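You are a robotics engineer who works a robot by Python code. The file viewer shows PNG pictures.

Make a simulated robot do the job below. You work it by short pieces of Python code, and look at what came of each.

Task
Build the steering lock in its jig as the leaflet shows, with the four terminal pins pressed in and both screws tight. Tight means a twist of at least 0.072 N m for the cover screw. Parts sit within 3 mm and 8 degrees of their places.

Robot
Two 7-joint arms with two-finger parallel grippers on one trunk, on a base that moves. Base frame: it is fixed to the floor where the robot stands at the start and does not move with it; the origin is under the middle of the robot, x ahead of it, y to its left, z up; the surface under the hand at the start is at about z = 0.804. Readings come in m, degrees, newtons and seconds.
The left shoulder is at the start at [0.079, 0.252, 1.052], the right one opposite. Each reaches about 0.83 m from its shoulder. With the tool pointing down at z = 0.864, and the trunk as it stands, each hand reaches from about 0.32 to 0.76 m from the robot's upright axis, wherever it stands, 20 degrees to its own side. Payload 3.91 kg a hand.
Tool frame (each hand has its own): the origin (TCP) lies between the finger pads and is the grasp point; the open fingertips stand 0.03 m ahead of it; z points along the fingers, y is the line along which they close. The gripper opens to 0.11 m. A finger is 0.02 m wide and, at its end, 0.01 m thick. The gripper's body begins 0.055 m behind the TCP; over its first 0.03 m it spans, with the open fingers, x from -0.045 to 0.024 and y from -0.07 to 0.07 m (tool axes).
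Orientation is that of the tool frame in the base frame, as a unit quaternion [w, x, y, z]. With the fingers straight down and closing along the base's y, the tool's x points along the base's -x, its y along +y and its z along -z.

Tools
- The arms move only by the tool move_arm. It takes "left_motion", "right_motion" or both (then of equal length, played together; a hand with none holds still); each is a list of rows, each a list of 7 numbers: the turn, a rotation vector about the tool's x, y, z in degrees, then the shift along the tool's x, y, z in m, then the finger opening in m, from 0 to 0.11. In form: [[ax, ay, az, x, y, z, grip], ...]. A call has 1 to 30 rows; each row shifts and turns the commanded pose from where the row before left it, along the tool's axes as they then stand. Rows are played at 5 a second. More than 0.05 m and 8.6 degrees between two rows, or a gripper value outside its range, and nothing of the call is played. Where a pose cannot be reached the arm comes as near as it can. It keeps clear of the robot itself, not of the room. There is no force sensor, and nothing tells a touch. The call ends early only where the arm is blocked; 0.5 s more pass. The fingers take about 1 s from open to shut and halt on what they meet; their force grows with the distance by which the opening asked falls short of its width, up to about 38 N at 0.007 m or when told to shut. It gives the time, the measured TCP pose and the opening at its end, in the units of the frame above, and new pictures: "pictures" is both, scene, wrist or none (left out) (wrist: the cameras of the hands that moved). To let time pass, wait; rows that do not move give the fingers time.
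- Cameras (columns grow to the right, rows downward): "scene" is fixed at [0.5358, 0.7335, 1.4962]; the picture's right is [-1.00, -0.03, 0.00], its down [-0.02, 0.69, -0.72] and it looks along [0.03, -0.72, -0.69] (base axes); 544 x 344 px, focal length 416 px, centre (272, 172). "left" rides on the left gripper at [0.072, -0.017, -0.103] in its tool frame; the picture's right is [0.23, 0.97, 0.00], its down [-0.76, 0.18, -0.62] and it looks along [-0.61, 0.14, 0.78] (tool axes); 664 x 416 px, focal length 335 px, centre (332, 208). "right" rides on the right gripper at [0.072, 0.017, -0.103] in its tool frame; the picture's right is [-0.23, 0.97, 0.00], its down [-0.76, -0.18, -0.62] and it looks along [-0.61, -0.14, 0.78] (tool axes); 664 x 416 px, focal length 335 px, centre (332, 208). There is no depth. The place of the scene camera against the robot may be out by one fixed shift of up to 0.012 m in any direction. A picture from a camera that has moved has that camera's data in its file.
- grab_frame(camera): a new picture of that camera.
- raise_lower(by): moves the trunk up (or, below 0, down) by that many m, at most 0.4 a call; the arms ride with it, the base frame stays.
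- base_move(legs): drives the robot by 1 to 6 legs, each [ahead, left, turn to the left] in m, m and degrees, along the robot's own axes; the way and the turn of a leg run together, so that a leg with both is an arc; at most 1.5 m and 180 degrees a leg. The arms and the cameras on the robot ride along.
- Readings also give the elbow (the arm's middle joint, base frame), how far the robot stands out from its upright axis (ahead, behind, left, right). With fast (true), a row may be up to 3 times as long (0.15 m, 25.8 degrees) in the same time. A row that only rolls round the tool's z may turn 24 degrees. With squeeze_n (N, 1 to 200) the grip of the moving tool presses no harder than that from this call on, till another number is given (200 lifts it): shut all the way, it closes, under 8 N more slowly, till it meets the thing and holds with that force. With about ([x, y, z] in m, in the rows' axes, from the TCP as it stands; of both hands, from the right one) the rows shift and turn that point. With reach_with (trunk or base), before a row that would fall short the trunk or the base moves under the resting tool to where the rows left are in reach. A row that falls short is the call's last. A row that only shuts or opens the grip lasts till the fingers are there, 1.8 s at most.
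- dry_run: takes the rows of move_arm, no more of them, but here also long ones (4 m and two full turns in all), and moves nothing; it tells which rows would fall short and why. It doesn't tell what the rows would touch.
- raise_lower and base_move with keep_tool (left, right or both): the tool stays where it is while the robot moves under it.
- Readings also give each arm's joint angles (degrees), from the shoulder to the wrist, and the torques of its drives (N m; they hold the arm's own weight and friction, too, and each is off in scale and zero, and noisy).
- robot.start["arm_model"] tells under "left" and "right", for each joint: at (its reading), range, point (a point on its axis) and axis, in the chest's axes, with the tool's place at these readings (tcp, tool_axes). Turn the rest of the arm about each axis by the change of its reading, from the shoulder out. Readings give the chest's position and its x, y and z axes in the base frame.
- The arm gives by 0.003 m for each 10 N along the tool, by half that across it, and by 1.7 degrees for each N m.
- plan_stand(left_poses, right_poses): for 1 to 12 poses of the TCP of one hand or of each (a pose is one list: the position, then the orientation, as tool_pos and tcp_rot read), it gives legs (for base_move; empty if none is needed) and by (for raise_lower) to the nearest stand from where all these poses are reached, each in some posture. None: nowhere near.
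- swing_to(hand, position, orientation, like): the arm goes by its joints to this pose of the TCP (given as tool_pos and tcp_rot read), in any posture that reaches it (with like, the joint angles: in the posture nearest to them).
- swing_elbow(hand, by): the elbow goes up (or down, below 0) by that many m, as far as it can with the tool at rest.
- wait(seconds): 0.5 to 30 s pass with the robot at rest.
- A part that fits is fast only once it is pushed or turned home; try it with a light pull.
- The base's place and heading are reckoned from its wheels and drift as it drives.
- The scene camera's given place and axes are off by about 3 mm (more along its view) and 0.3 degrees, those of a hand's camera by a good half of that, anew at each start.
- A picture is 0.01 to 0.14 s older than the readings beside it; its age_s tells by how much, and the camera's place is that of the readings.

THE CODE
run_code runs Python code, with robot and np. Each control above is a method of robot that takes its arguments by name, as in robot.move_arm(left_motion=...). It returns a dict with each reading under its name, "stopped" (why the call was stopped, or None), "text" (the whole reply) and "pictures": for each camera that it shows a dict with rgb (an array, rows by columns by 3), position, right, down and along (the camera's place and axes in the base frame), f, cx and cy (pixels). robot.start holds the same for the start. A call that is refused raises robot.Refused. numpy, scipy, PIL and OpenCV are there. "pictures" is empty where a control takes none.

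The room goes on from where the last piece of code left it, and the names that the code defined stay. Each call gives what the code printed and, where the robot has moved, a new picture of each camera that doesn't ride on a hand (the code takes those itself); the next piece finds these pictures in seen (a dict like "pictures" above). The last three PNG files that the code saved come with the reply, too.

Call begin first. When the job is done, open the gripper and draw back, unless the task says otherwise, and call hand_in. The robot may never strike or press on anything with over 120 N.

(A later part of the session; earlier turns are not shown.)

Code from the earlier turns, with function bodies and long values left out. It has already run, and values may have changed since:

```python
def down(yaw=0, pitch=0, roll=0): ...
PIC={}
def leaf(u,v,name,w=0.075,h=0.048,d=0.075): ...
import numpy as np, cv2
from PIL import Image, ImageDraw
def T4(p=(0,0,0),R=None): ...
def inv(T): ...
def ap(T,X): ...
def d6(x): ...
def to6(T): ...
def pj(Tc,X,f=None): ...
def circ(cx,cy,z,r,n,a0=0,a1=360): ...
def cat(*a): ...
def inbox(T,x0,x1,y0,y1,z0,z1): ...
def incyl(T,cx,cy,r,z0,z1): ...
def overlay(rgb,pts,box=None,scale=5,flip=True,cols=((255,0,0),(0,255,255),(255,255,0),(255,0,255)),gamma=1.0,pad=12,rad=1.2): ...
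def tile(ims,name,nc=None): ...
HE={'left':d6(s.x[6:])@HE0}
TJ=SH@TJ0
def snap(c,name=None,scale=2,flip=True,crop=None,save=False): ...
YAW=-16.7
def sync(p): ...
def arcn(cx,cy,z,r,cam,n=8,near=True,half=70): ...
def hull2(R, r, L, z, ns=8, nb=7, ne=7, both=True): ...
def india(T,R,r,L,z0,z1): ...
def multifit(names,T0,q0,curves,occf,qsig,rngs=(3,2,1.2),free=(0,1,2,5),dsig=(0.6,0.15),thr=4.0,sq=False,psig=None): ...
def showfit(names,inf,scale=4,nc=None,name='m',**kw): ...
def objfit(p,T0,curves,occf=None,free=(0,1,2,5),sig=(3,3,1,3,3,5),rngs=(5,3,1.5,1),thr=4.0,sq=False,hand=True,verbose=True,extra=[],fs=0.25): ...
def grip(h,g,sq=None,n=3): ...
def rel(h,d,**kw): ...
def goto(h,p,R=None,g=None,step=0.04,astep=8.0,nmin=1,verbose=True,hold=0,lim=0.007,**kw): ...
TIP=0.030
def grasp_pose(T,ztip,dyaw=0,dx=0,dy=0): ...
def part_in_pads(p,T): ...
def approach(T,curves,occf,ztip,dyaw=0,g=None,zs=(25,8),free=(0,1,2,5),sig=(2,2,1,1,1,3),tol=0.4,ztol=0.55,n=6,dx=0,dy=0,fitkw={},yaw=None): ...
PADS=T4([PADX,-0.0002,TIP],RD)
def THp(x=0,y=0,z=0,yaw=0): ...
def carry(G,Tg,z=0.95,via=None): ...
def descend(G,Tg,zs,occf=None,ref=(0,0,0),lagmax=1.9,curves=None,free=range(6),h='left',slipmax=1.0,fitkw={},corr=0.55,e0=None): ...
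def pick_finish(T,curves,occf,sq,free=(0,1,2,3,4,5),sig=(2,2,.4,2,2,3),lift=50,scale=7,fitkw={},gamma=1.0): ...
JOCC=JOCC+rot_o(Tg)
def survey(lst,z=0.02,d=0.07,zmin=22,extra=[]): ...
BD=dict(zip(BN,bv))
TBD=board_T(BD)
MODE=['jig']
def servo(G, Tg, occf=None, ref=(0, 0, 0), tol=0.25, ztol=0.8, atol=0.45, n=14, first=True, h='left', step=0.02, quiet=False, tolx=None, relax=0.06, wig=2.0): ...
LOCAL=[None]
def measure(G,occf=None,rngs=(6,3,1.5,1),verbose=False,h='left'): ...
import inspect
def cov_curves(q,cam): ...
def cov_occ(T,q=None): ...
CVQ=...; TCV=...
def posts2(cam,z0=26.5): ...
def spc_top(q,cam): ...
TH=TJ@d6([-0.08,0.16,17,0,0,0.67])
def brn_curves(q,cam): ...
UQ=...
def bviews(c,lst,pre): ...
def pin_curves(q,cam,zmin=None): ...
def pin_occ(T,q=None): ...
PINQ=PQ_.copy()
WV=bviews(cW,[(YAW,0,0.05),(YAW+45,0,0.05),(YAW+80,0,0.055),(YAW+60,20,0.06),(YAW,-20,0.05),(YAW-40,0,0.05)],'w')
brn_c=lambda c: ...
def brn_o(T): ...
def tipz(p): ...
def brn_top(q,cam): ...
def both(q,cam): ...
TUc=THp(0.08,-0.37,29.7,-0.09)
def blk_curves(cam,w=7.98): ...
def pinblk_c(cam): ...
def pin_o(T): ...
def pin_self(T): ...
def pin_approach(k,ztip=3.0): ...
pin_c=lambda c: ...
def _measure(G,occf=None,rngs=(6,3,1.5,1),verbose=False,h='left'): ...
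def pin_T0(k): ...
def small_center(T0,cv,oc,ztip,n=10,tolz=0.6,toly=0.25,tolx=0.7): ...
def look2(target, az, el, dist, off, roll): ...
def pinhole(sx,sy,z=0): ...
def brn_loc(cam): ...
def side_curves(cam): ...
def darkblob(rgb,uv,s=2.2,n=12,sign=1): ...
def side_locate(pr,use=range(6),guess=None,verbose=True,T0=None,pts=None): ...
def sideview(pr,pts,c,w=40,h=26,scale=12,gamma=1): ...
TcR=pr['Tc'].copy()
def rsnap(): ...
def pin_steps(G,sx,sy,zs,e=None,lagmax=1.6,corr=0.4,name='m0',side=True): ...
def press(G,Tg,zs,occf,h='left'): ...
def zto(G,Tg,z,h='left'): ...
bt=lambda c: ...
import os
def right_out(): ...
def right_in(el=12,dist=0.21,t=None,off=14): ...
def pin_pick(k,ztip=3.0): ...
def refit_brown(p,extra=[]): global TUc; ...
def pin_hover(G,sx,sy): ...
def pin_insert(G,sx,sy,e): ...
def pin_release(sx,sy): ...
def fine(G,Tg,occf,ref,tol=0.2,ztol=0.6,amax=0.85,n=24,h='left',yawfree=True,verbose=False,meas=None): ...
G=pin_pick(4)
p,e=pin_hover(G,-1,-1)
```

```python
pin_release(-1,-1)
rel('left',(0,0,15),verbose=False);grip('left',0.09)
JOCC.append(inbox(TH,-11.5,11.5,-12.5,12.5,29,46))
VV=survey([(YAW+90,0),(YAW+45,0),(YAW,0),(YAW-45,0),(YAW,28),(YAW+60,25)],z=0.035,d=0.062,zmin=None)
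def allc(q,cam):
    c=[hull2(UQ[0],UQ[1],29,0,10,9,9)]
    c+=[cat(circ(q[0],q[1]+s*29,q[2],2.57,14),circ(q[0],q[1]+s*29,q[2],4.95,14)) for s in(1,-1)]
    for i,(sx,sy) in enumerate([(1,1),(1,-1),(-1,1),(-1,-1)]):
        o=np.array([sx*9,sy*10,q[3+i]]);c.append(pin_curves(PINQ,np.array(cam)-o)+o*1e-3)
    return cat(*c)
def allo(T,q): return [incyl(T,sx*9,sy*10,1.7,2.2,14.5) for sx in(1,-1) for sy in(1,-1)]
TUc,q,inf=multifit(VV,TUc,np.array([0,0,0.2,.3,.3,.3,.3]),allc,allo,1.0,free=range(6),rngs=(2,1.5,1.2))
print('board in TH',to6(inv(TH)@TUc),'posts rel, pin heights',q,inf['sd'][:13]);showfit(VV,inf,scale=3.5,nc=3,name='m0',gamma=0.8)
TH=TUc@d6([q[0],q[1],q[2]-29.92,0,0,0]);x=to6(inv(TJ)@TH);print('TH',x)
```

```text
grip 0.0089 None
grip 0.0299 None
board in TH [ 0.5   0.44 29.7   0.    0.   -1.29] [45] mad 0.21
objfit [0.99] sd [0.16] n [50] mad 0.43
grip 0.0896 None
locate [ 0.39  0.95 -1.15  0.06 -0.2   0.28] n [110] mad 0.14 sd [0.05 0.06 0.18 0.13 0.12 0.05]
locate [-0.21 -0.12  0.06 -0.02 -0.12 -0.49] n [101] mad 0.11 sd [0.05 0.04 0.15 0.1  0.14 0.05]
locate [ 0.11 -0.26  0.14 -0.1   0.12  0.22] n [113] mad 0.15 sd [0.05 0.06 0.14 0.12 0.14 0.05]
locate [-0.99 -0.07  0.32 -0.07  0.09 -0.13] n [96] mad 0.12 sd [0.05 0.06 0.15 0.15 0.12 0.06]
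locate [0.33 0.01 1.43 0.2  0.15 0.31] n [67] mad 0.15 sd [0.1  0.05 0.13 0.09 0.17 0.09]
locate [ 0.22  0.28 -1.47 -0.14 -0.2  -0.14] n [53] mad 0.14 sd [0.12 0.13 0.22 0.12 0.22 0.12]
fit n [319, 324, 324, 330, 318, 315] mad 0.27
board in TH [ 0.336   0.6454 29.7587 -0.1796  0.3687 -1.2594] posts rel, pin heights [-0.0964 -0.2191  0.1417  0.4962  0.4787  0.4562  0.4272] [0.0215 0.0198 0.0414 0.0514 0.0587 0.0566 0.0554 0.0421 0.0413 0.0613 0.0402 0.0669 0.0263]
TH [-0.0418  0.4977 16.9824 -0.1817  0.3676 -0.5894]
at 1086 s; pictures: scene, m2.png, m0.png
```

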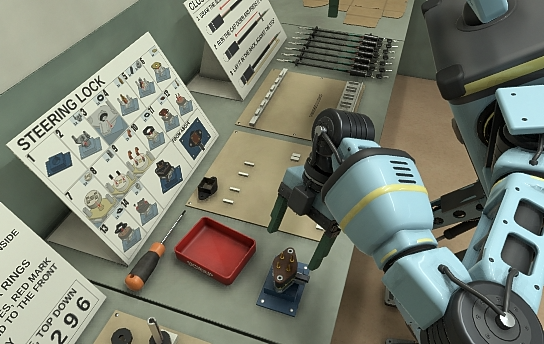

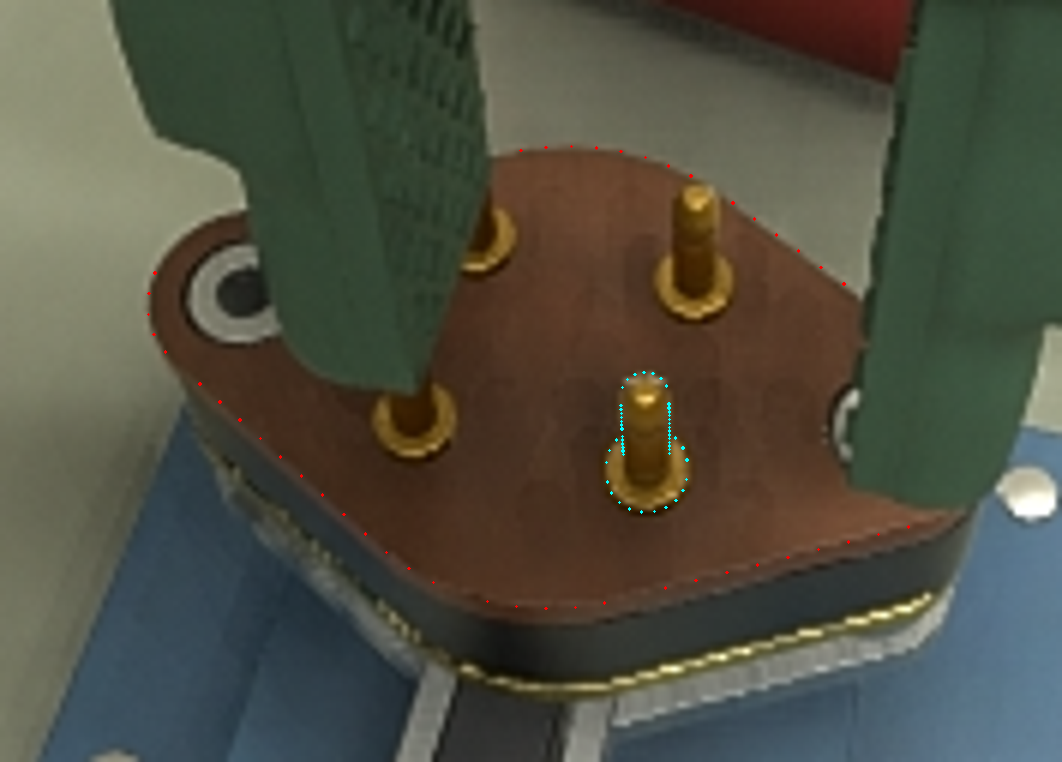

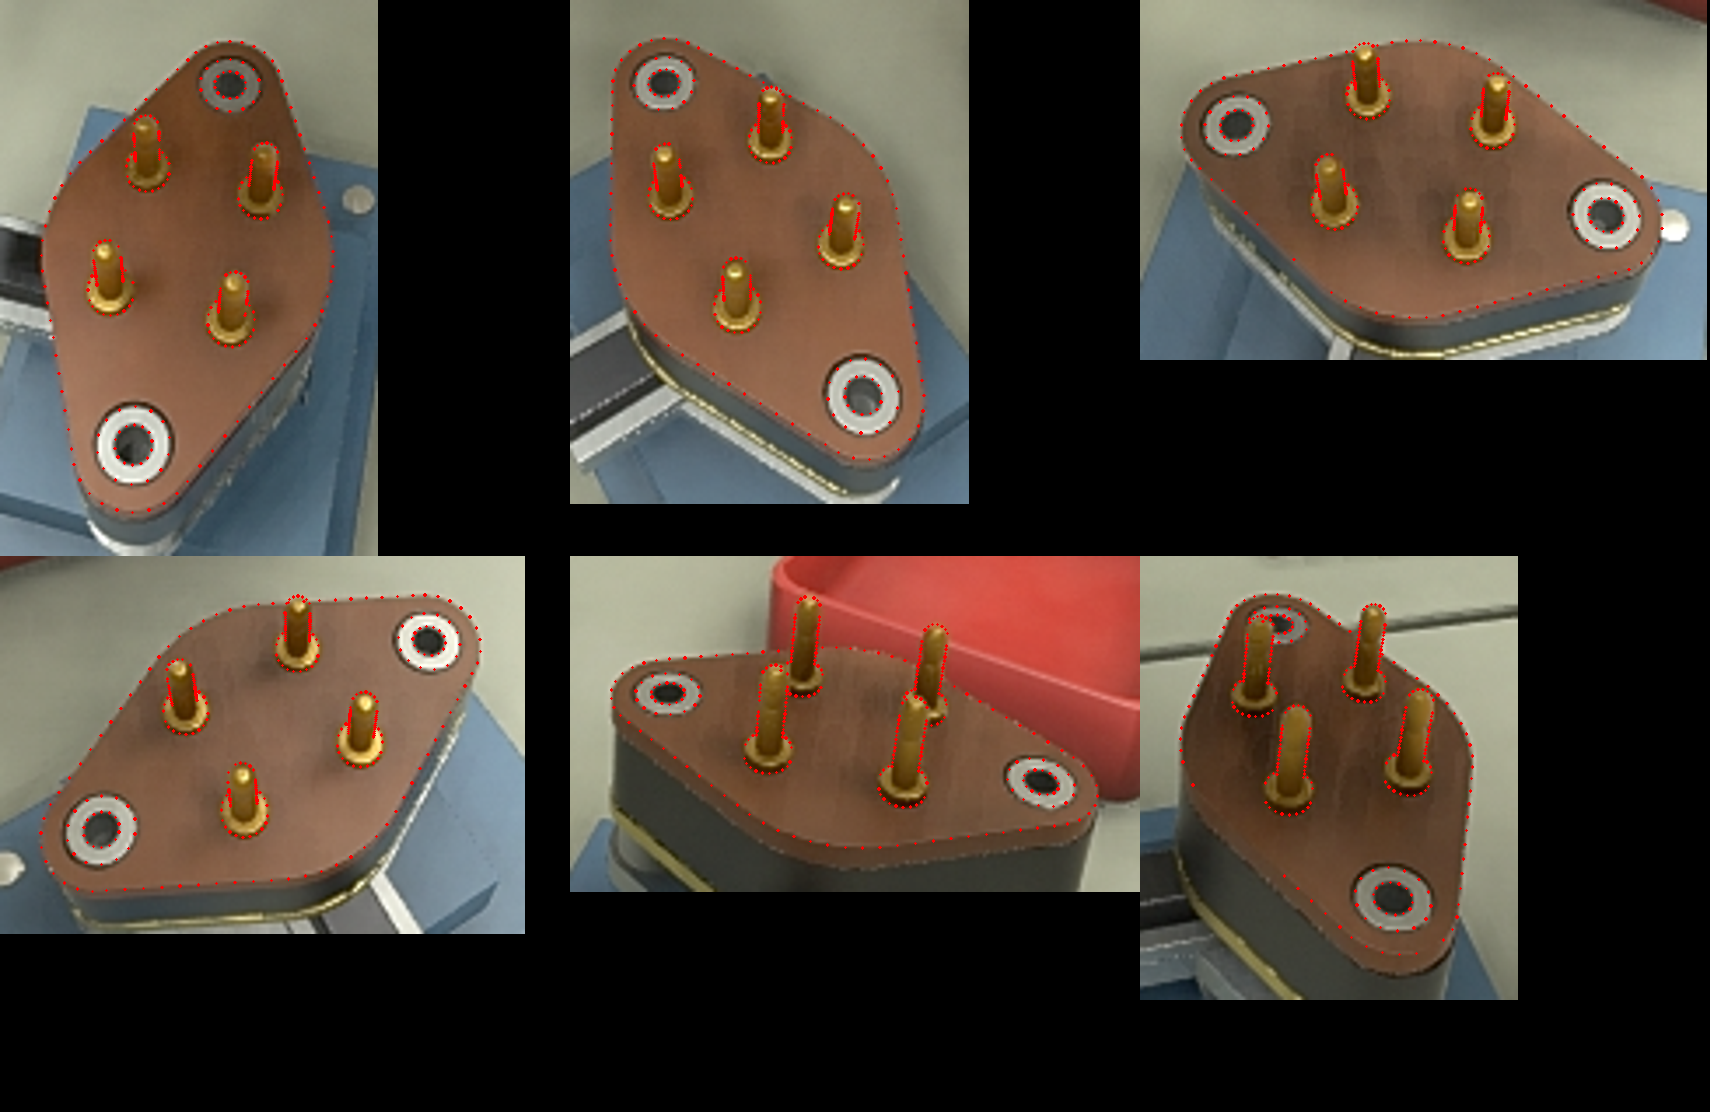

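```python
pc=ap(inv(TJ),ap(TH,[0,0,0.03]))*1e3
TH=TJ@d6([pc[0],pc[1],17,0,0,x[5]]);print(to6(inv(TJ)@TH))
goto('left',ap(TH,[0,0,0.105]),down(YAW+60),verbose=False)
MODE[0]='board';LOCAL[0]=None
cov_c=lambda c:cov_curves(CVQ,c)
def cov_o(T): return [india(T,22.3,8.9,29,-3,0.3),inbox(T,-16,16,-17,17,0,14.3)]
P,R=grasp_pose(TCV,45,90)
goto('left',[0.64,0.13,0.93],R,g=0.05,verbose=False,step=0.03)
goto('left',P,R,verbose=False,step=0.03)
TCV2,p,inf=approach(TCV,cov_c,cov_occ,3.5,dyaw=90,g=0.05,zs=(35,18),ztol=0.7)
tile([overlay(p['rgb'],[inf['uv']],scale=4,pad=45,gamma=0.6)],'m0')
```

```text
[ 0.1512  0.5919 17.      0.      0.     -0.5894]
objfit [ 0.01 -1.75  0.15  0.47] sd [0.02 0.05 0.12 0.07] n [187] mad 0.24
objfit [-1.34 -0.14 -0.45 -0.05] sd [0.02 0.05 0.11 0.06] n [182] mad 0.23
 at part: tool err [ 0.93  1.02 -0.45] in pads [  0.92  -1.02  -3.95  -0.    -0.   -90.1 ] sd [0.02 0.05 0.09 0.06] mad 0.29
 at part: tool err [ 0.23 -0.4  -0.4 ] in pads [  0.23   0.4   -3.9   -0.    -0.   -90.06] sd [0.02 0.05 0.09 0.06] mad 0.23
at 1094 s; pictures: scene, m0.png
```

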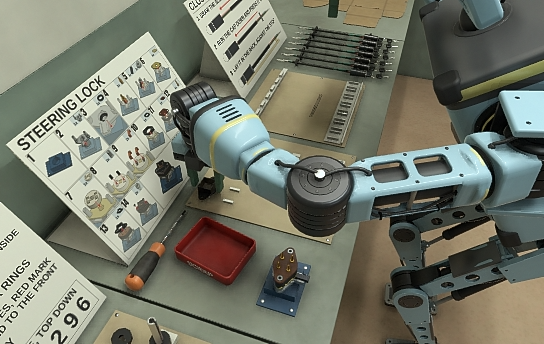

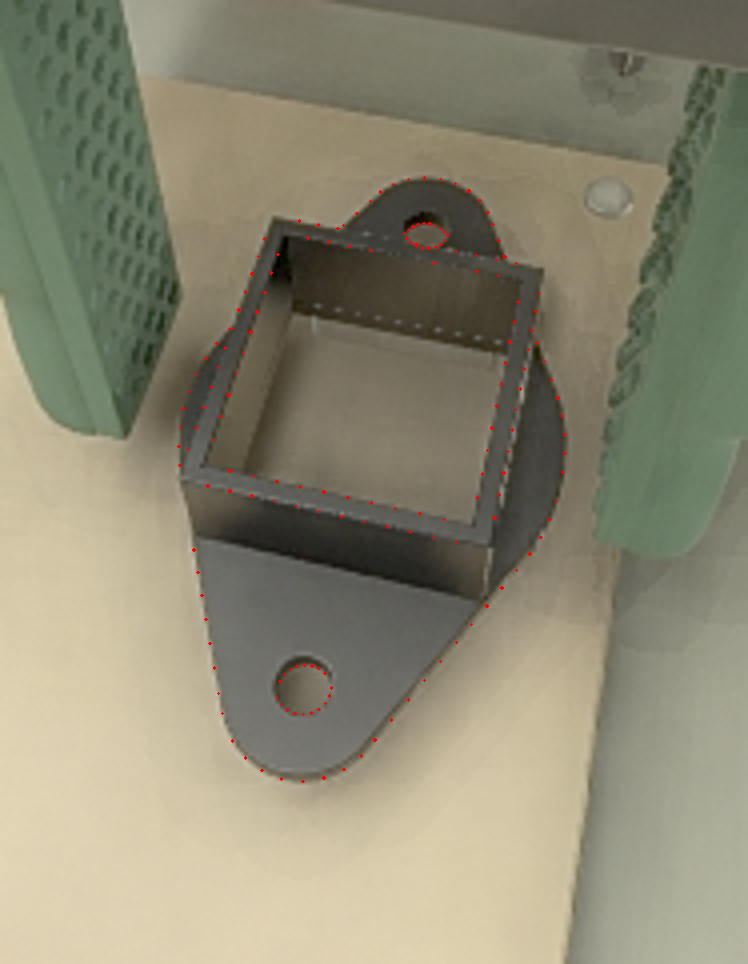

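```python
G=pick_finish(TCV2,cov_c,cov_occ,15,lift=45,scale=4,gamma=0.6,sig=(2,2,.4,1,1,3))
MODE[0]='jig'
goto('left',[0.64,0.14,0.925],verbose=False,step=0.025)
CT=3.0
Tg=THp(0,0,30+CT+16.5+10)
carry(G,Tg,z=0.945)
p,e=servo(G,Tg,cov_o,n=2,tol=1)
Ta,inf=objfit(p,p['Tt']@G,cov_c,cov_occ,free=range(6),sig=(1,1,.4,1,1,2),rngs=(2,1.2));print(np.round(part_in_pads(p,Ta),2))
right_in()
pr=snap('right','r');pr['Tc']=TcR
tile([overlay(p['rgb'],[inf['uv'],pj(p['Tc'],ap(TH,posts2(None)[:,0]))],scale=4,pad=25,gamma=0.7),sideview(pr,[np.zeros((1,2))],ap(TUc,[0,0,0.016]),w=55,h=55,scale=8,gamma=0.6)],'m1')
```

```text
grip 0.0305 None
objfit [ 0.25  0.13  0.48 -0.16 -0.2   0.36] sd [0.03 0.05 0.11 0.09 0.17 0.06] n [143] mad 0.16
in pads [  0.36   0.15  -3.42  -0.29  -0.03 -89.69] grip 0.0305
 servo 0 [ 0.63 -0.61  0.2   0.05  0.24 -0.18] n 85 mad 0.16
objfit [-0.07  0.05 -0.08  0.06 -0.52 -0.12] sd [0.03 0.06 0.12 0.09 0.19 0.07] n [143] mad 0.28
[  0.41   0.22  -3.51  -0.65  -0.49 -89.8 ]
at 1106 s; pictures: scene, m.png, m1.png
```

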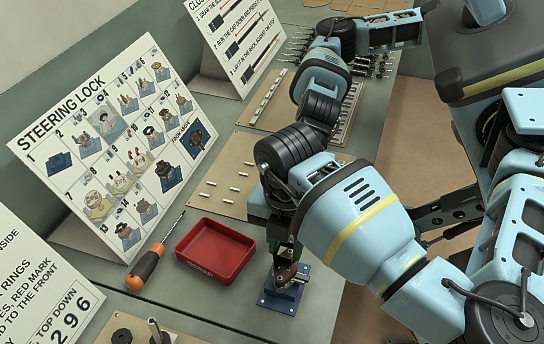

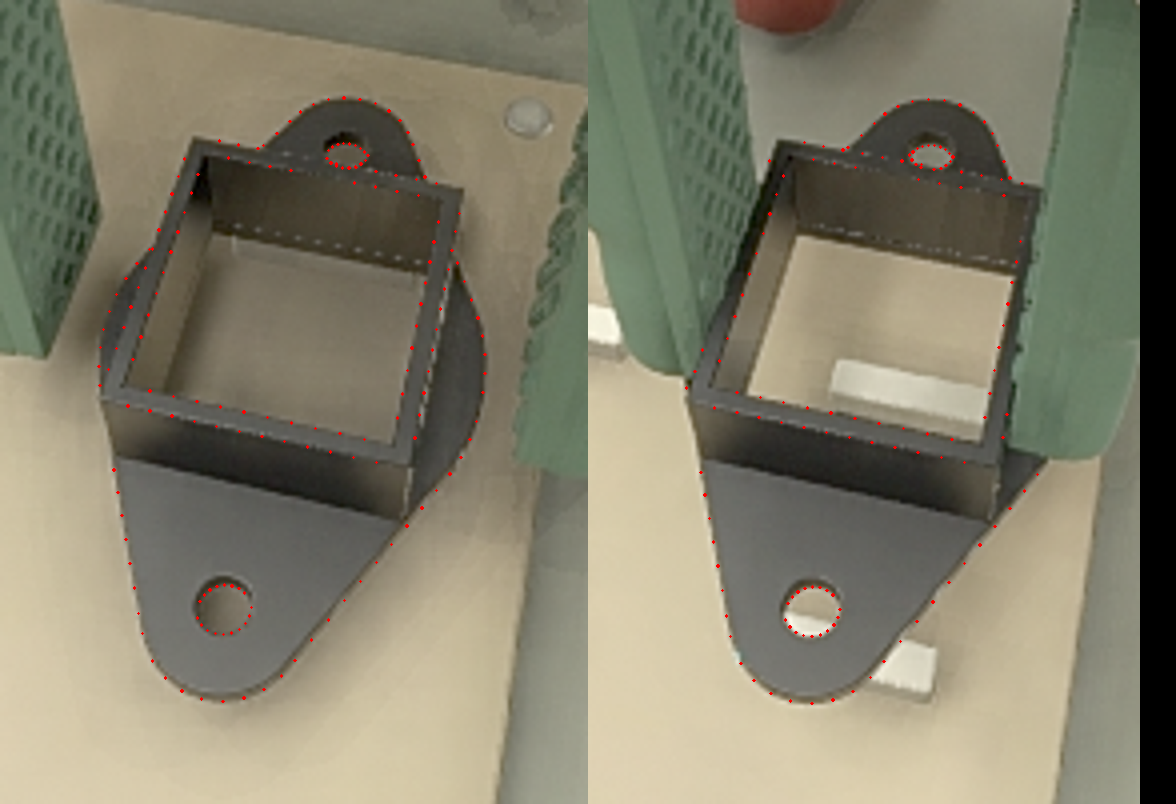

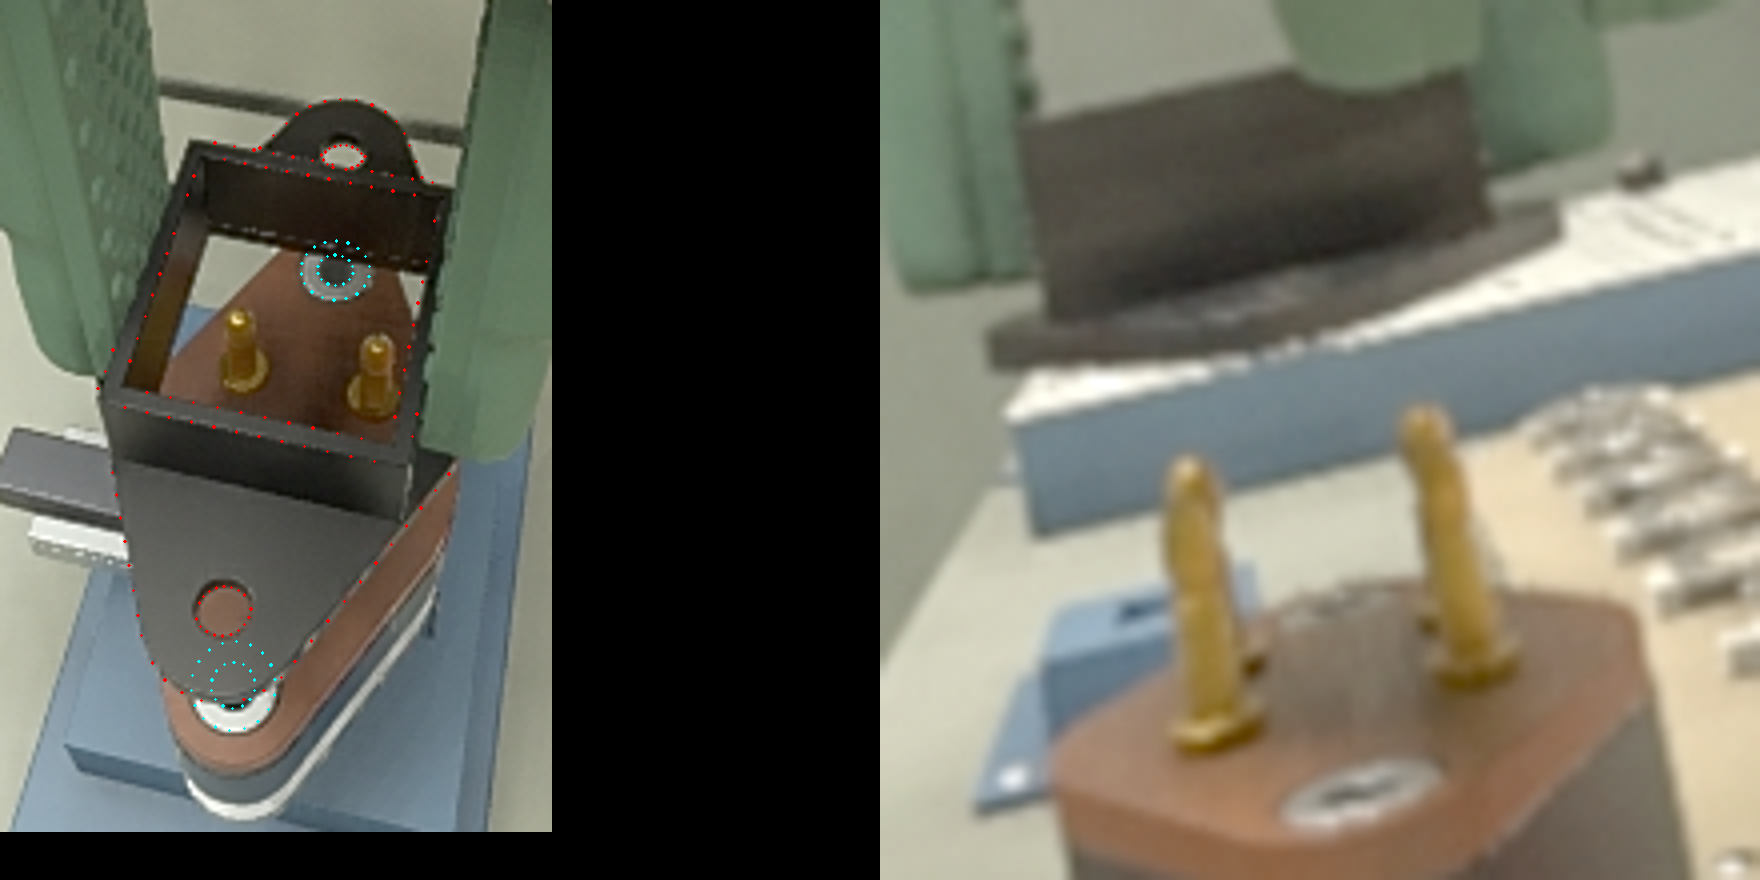

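```python
right_out()
G=PADS@d6([0.38,0.18,-3.46,-0.3,-0.2,-89.75])
Tg0=THp(0,0,30+CT)
p,e=servo(G,THp(0,0,30+CT+19),cov_o,tol=0.5,n=5,quiet=True,step=0.008)
p,e=descend(G,Tg0,[13,8,4],cov_o,curves=cov_c,e0=e,corr=0.5)
p,e=servo(G,THp(0,0,30+CT+3.0),cov_o,tol=0.2,atol=0.3,ztol=0.7,quiet=True,step=0.004,wig=0,n=20,relax=0.04)
Ta,inf=objfit(p,p['Tt']@G,cov_c,cov_occ,free=(0,1,5),sig=(1,1,.4,1,1,2),rngs=(2,1.2));print(np.round(part_in_pads(p,Ta),2))
tile([overlay(p['rgb'],[inf['uv'],pj(p['Tc'],ap(TH,posts2(None)[:,0]))],scale=6,pad=15,gamma=0.7)],'m1')
```

```text
servo 2 [-0.   -0.4   0.19  0.16 -0.2   0.23] n 85 mad 0.16
 z cmd 13.0 is [-0.19 -0.55 12.67  0.16 -0.2   0.22] lag -0.33 slip [ 0.1  -0.35  0.49 -0.4  -0.27  0.09] mad 0.18 tq [11.09, 2.85, 8.08, 1.48]
 z cmd 8.0 is [-0.02 -0.67  7.89  0.17 -0.23  0.23] lag -0.11 slip [ 0.08 -0.33  0.44 -0.35 -0.22  0.09] mad 0.18 tq [11.24, 3.07, 7.82, 1.29]
 z cmd 4.0 is [-1.05  0.23  3.93  0.14 -0.19  0.26] lag -0.07 slip [ 0.09 -0.35  0.51 -0.39 -0.45  0.15] mad 0.18 tq [10.48, 2.6, 7.74, 1.69]
 servo 5 [-0.18 -0.04 -0.1  -0.07  0.05  0.26] n 81 mad 0.16
objfit [-0.11 -0.01 -0.04] sd [0.03 0.02 0.07] n [142] mad 0.34
[  0.37   0.29  -3.46  -0.3   -0.2  -89.79]
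at 1118 s; pictures: scene, m1.png
```

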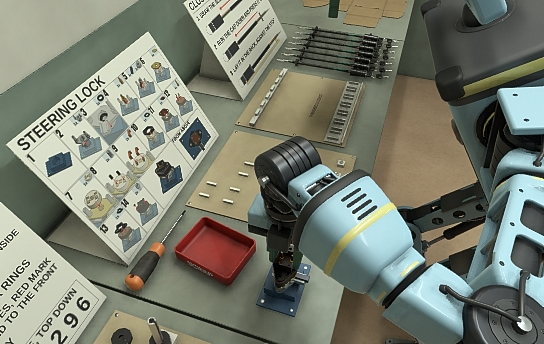

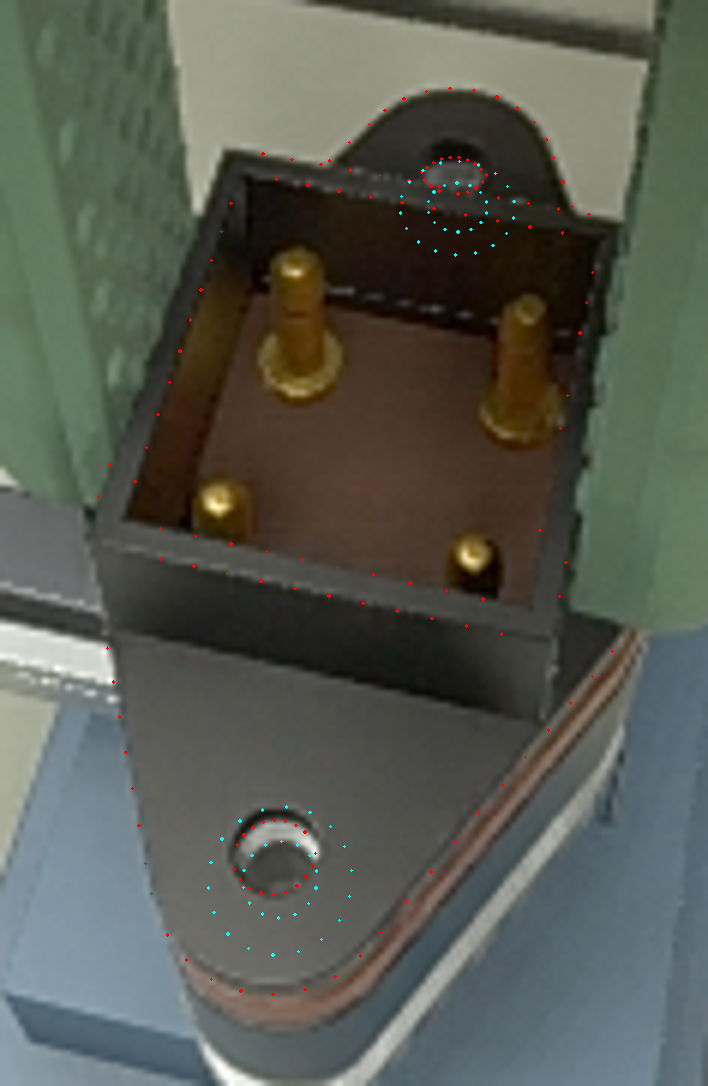

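```python
p,e=descend(G,Tg0,[1.5,0.3,-0.8],cov_o,e0=None,corr=0,lagmax=1.2)
Ta=p['Tt']@G
ims=[]
for s in(1,-1):
    u,v=pj(p['Tc'],ap(TH,[0,s*0.029,0.031]))
    ims.append(overlay(p['rgb'],[pj(p['Tc'],ap(TH,circ(0,s*29,29.92,2.57,20)[:,0])),pj(p['Tc'],ap(Ta,circ(0,s*29,0,2.84,20)[:,0]))],box=(u-18,v-18,u+18,v+18),scale=16,gamma=0.6))
tile(ims,'m1')
```

```text
z cmd 1.5 is [-0.41  0.02  0.76 -0.09 -0.11  0.22] lag -0.74  tq [11.44, 3.48, 7.81, 1.71]
 z cmd 0.3 is [-0.5   0.03 -0.14 -0.04 -0.15  0.24] lag -0.44  tq [11.52, 2.87, 8.36, 1.74]
 z cmd -0.8 is [-0.46  0.09 -0.23 -0.02 -0.14  0.24] lag 0.57  tq [10.0, 2.76, 7.29, 1.79]
at 1119 s; pictures: scene, m1.png
```

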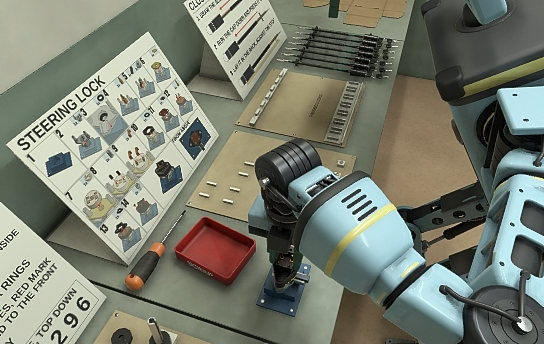

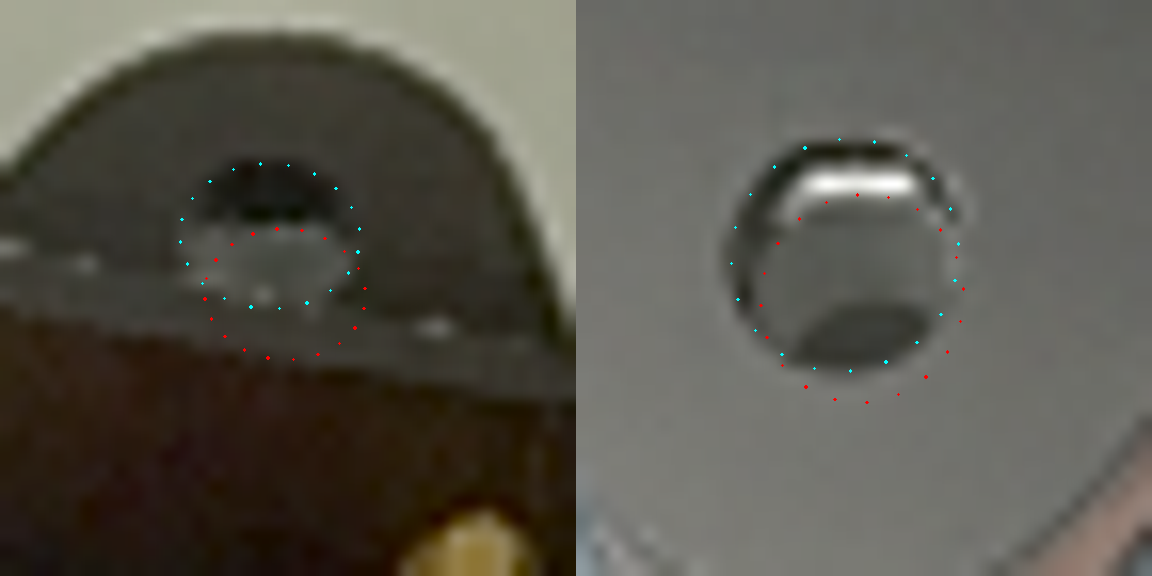

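```python
G=PADS@d6([0.33,0.26,-3.40,-0.3,-0.2,-89.78])
for rep in range(5):
    zto(G,Tg0,1.2)
    p,e=servo(G,THp(0,0,30+CT+0.9),cov_o,tol=0.2,atol=0.35,ztol=0.65,quiet=True,first=False,wig=0,n=14,relax=0.03)
    p,e=descend(G,Tg0,[-0.6],cov_o,e0=None,corr=0,lagmax=1.2)
    if np.hypot(*e[:2])<0.27:break
Ta=p['Tt']@G
ims=[]
for s in(1,-1):
    u,v=pj(p['Tc'],ap(TH,[0,s*0.029,0.031]))
    ims.append(overlay(p['rgb'],[pj(p['Tc'],ap(TH,circ(0,s*29,29.92,2.57,20)[:,0])),pj(p['Tc'],ap(Ta,circ(0,s*29,0,2.84,20)[:,0]))],box=(u-18,v-18,u+18,v+18),scale=16,gamma=0.6))
tile(ims,'m1')
```

```text
servo 2 [ 0.07  0.18  0.32 -0.08 -0.26  0.22] n 79 mad 0.14
 z cmd -0.6 is [ 0.23  0.28 -0.17 -0.06 -0.21  0.21] lag 0.43  tq [10.33, 2.94, 7.61, 1.01]
 servo 13 [ 0.22  0.22 -0.25 -0.1  -0.15  0.18] n 82 mad 0.14
 z cmd -0.6 is [ 0.14  0.29  0.02 -0.03 -0.19  0.22] lag 0.62  tq [11.38, 2.95, 7.32, 1.66]
 servo 13 [ 0.66 -0.31  0.22 -0.19  0.32 -0.25] n 80 mad 0.14
 z cmd -0.6 is [ 0.37 -0.3   0.21 -0.13  0.22 -0.27] lag 0.81  tq [10.67, 2.87, 7.47, 1.48]
 servo 13 [-0.74  0.18  0.26 -0.14  0.05  0.19] n 81 mad 0.15
 z cmd -0.6 is [ 0.12  0.66  0.23 -0.14  0.08  0.25] lag 0.83  tq [11.54, 2.66, 7.48, 1.37]
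 servo 13 [-0.29 -0.82  0.26 -0.17  0.22  0.19] n 82 mad 0.14
 z cmd -0.6 is [-0.39 -0.09  0.07 -0.11  0.2   0.2 ] lag 0.67  tq [10.39, 3.84, 7.26, 1.45]
at 1153 s; pictures: scene, m1.png
```

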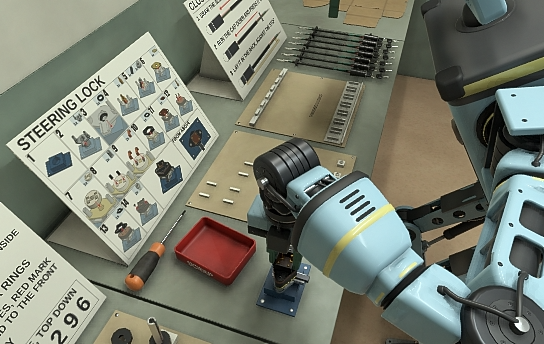

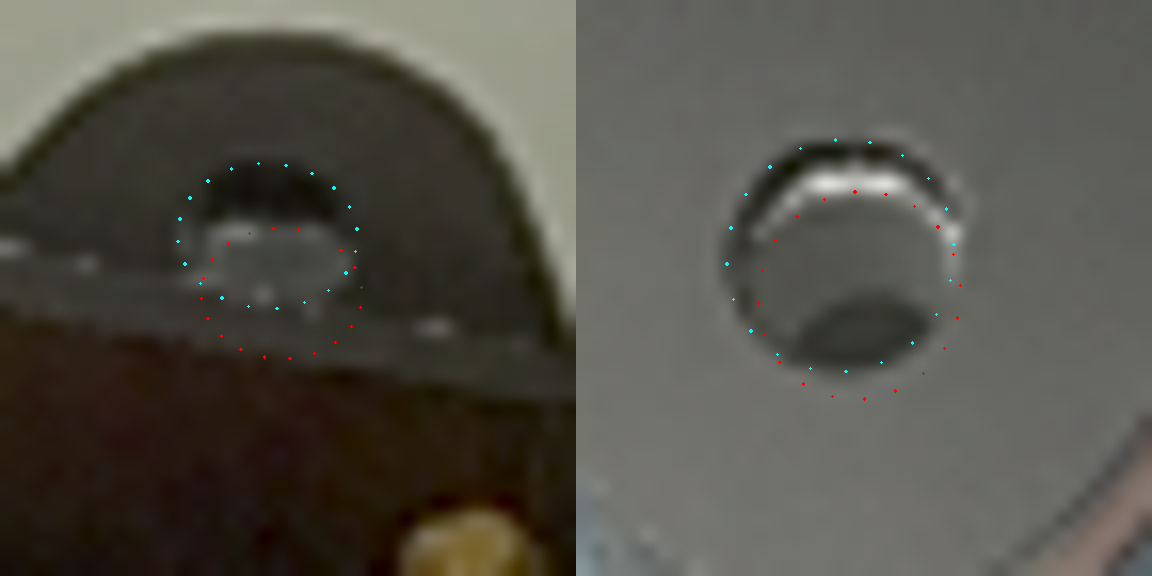

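```python
r=grip('left',0.044);assert r['left_grip_width']>0.04
rel('left',(0,0,25),hold=1,step=0.01,verbose=False)
JOCC.append(india(TH,23,9.4,29,29,33.3));JOCC.append(inbox(TH,-16.3,16.3,-17.3,17.3,30,47.4))
grip('left',0.07)
def over_view(X,yaw,dist=0.135,pitch=None):
    # camera straight above the world point X
    R=down(yaw,-22 if pitch is None else pitch)
    P=np.array(X)+[0,0,dist]-R@HE['left'][:3,3]
    goto('left',P,R,hold=1,verbose=False)
    p=measure(None,verbose=True);sync(p);return p
R=down(YAW,-22);print((R@(np.array([0,0,TIP])-HE['left'][:3,3]))*1e3,(R@(np.array([0.0097,0,TIP])-HE['left'][:3,3]))*1e3)
ims=[]
for s in(1,-1):
    p=over_view(ap(TH,[0,s*0.029,0.033]),YAW,0.175);PIC['o%d'%s]=p
    u,v=pj(p['Tc'],ap(TH,[0,s*0.029,0.031]))
    ims.append(overlay(p['rgb'],[pj(p['Tc'],ap(TH,circ(0,s*29,29.92,2.57,20)[:,0]))],box=(u-20,v-20,u+20,v+20),scale=16,gamma=0.6))
tile(ims,'m1')
```

```text
grip 0.0438 None
grip 0.0698 None
[  19.2641   12.5829 -149.7417] [  10.6497   15.1673 -146.108 ]
locate [ 0.35  0.78 -0.61 -0.28  0.03 -0.16] n [141] mad 0.18 sd [0.06 0.07 0.13 0.15 0.16 0.04]
locate [ 1.63  0.1  -0.21  0.13 -0.32  0.32] n [154] mad 0.19 sd [0.06 0.07 0.14 0.15 0.16 0.04]
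at 1161 s; pictures: scene, m1.png
```

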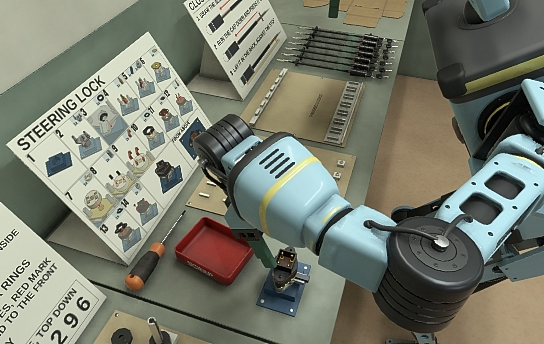

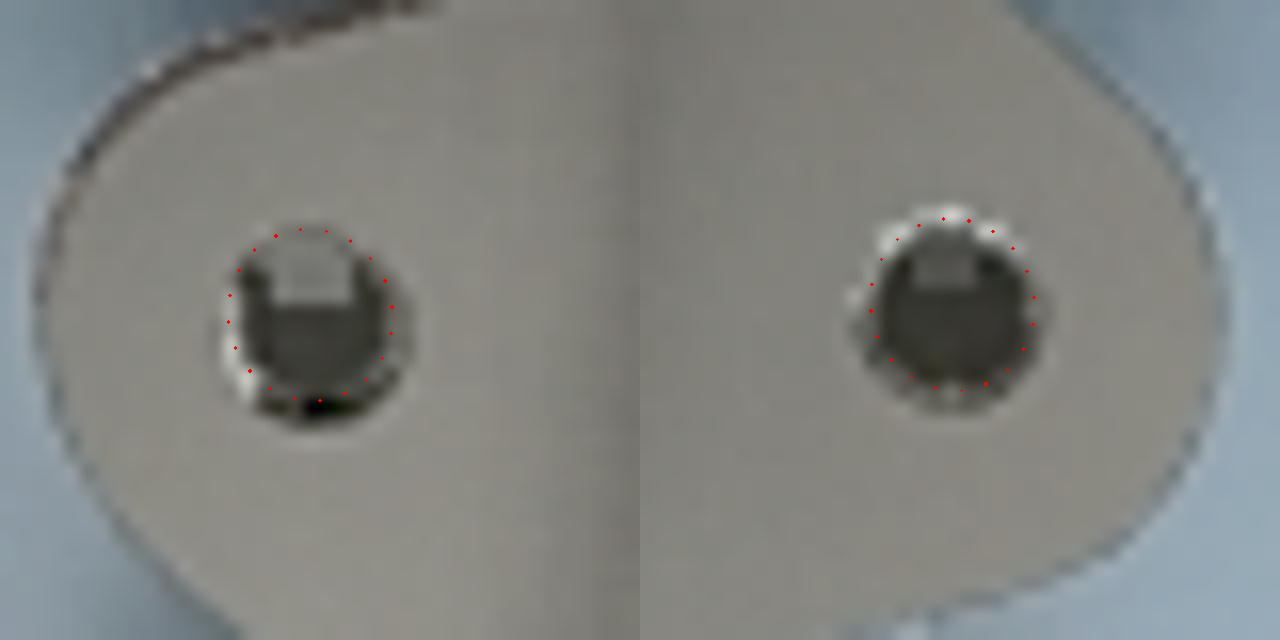

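```python
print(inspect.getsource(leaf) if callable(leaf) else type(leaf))
VV=survey([(YAW+90,0),(YAW+45,0),(YAW,0),(YAW-45,0)],z=0.035,d=0.065,zmin=None)
TCc,q,inf=multifit(VV,THp(0,0,33),CVQ,cov_curves,cov_occ,0.15,free=(0,1,2,5),rngs=(2,1.5,1.2))
print(q,to6(inv(TH)@TCc));showfit(VV,inf,scale=3.5,nc=2,name='m0',gamma=0.6)
print([k for k in PIC.keys()])
```

```text
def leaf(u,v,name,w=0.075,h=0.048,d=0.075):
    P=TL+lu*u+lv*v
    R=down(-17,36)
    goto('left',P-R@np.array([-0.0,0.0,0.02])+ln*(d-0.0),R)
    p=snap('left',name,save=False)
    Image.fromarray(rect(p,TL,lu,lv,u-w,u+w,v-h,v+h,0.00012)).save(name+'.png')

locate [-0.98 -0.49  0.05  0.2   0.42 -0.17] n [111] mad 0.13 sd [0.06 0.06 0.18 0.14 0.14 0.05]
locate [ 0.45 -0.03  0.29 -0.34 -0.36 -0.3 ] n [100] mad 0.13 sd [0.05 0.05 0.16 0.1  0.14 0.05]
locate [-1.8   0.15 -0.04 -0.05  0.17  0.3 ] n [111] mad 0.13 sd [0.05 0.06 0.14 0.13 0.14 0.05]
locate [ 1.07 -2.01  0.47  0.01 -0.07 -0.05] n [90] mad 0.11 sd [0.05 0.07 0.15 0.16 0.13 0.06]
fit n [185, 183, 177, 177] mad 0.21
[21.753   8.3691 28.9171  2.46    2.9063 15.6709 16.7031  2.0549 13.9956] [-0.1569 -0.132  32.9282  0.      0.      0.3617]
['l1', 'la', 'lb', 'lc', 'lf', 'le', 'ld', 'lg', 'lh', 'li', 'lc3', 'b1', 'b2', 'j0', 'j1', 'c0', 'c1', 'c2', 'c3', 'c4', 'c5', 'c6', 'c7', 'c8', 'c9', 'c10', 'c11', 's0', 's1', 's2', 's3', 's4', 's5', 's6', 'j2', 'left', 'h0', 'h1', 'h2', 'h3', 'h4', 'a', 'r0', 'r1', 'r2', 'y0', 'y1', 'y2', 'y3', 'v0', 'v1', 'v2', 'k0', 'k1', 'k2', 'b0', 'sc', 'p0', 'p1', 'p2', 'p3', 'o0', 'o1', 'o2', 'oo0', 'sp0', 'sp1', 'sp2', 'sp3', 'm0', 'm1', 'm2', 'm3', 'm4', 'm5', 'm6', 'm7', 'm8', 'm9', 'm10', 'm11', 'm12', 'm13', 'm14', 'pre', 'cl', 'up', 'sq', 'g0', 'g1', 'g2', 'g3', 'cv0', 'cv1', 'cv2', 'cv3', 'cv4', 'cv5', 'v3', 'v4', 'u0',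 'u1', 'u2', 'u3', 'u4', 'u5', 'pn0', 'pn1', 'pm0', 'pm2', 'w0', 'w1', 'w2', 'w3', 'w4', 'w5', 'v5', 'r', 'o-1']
at 1168 s; pictures: scene, m0.png
```

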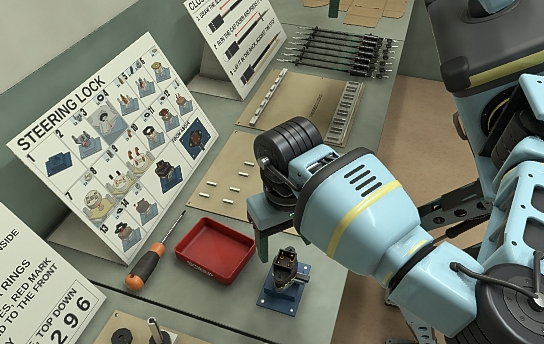

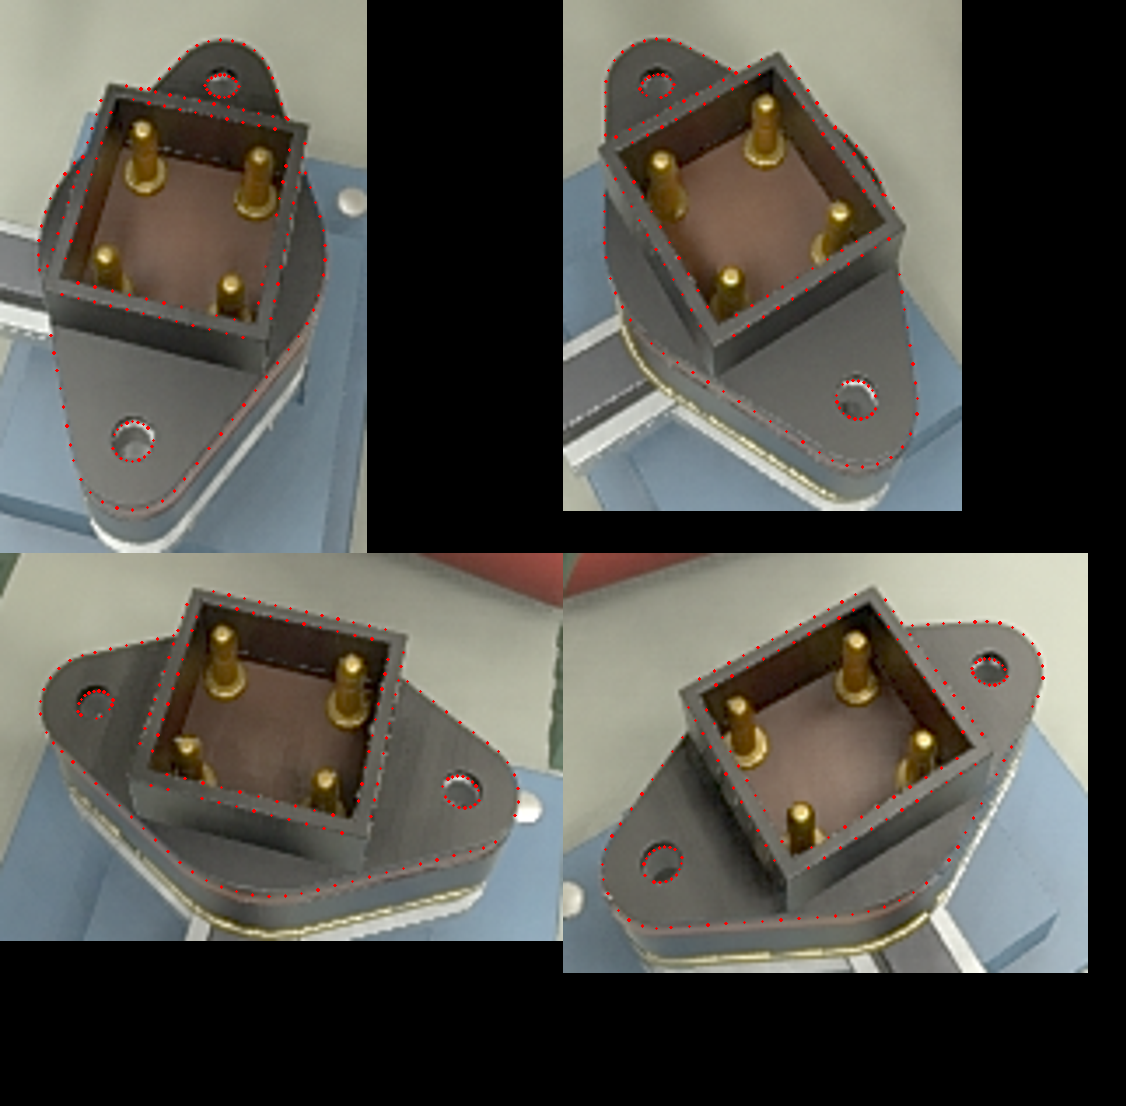

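```python
print([f for f in os.listdir('.') if f.startswith('l')])
ims=[Image.open(k+'.png').convert('RGB') for k in('lg','lh','li') if os.path.exists(k+'.png')]
tile([i.resize((i.width*3//4,i.height*3//4)) for i in ims],'m0',2)
def scr_curves(q,cam):
    r,h1,rt,H,rr=q[:5]
    return cat(arcn(0,0,0.1,r,cam,14,True,85),arcn(0,0,h1,r,cam,14,False,85),circ(0,0,H,rr,14))
TS1=TBD@T4(np.array([BD['px'],BD['s1'],BD['sh']])*1e-3)
TW,WQ,inf=multifit(WV,TS1,np.array([4.5,3,3.5,4,2.9]),scr_curves,lambda T,q:[],0.8,free=(0,1),rngs=(2.5,1.5,1.2))
print(WQ,to6(inv(TS1)@TW),inf['sd'][:7]);showfit(WV,inf,scale=12,nc=3,name='m1',pad=8)
```

```text
['l1.png', 'li.png', 'lc3.png', 'lg.png', 'lh.png', 'lc2.png', 'ld.png', 'lb.png', 'lf.png', 'lc.png', 'left.png', 'le.png', 'la.png']
fit n [42, 42, 42, 38, 42, 42] mad 0.17
[4.4584 0.3925 3.5    3.9986 2.7987] [ 0.0589 -0.0101  0.      0.      0.      0.    ] [0.0282 0.1544 0.8    0.0943 0.0191 0.0451 0.0467]
at 1168 s; pictures: m0.png, m1.png
```

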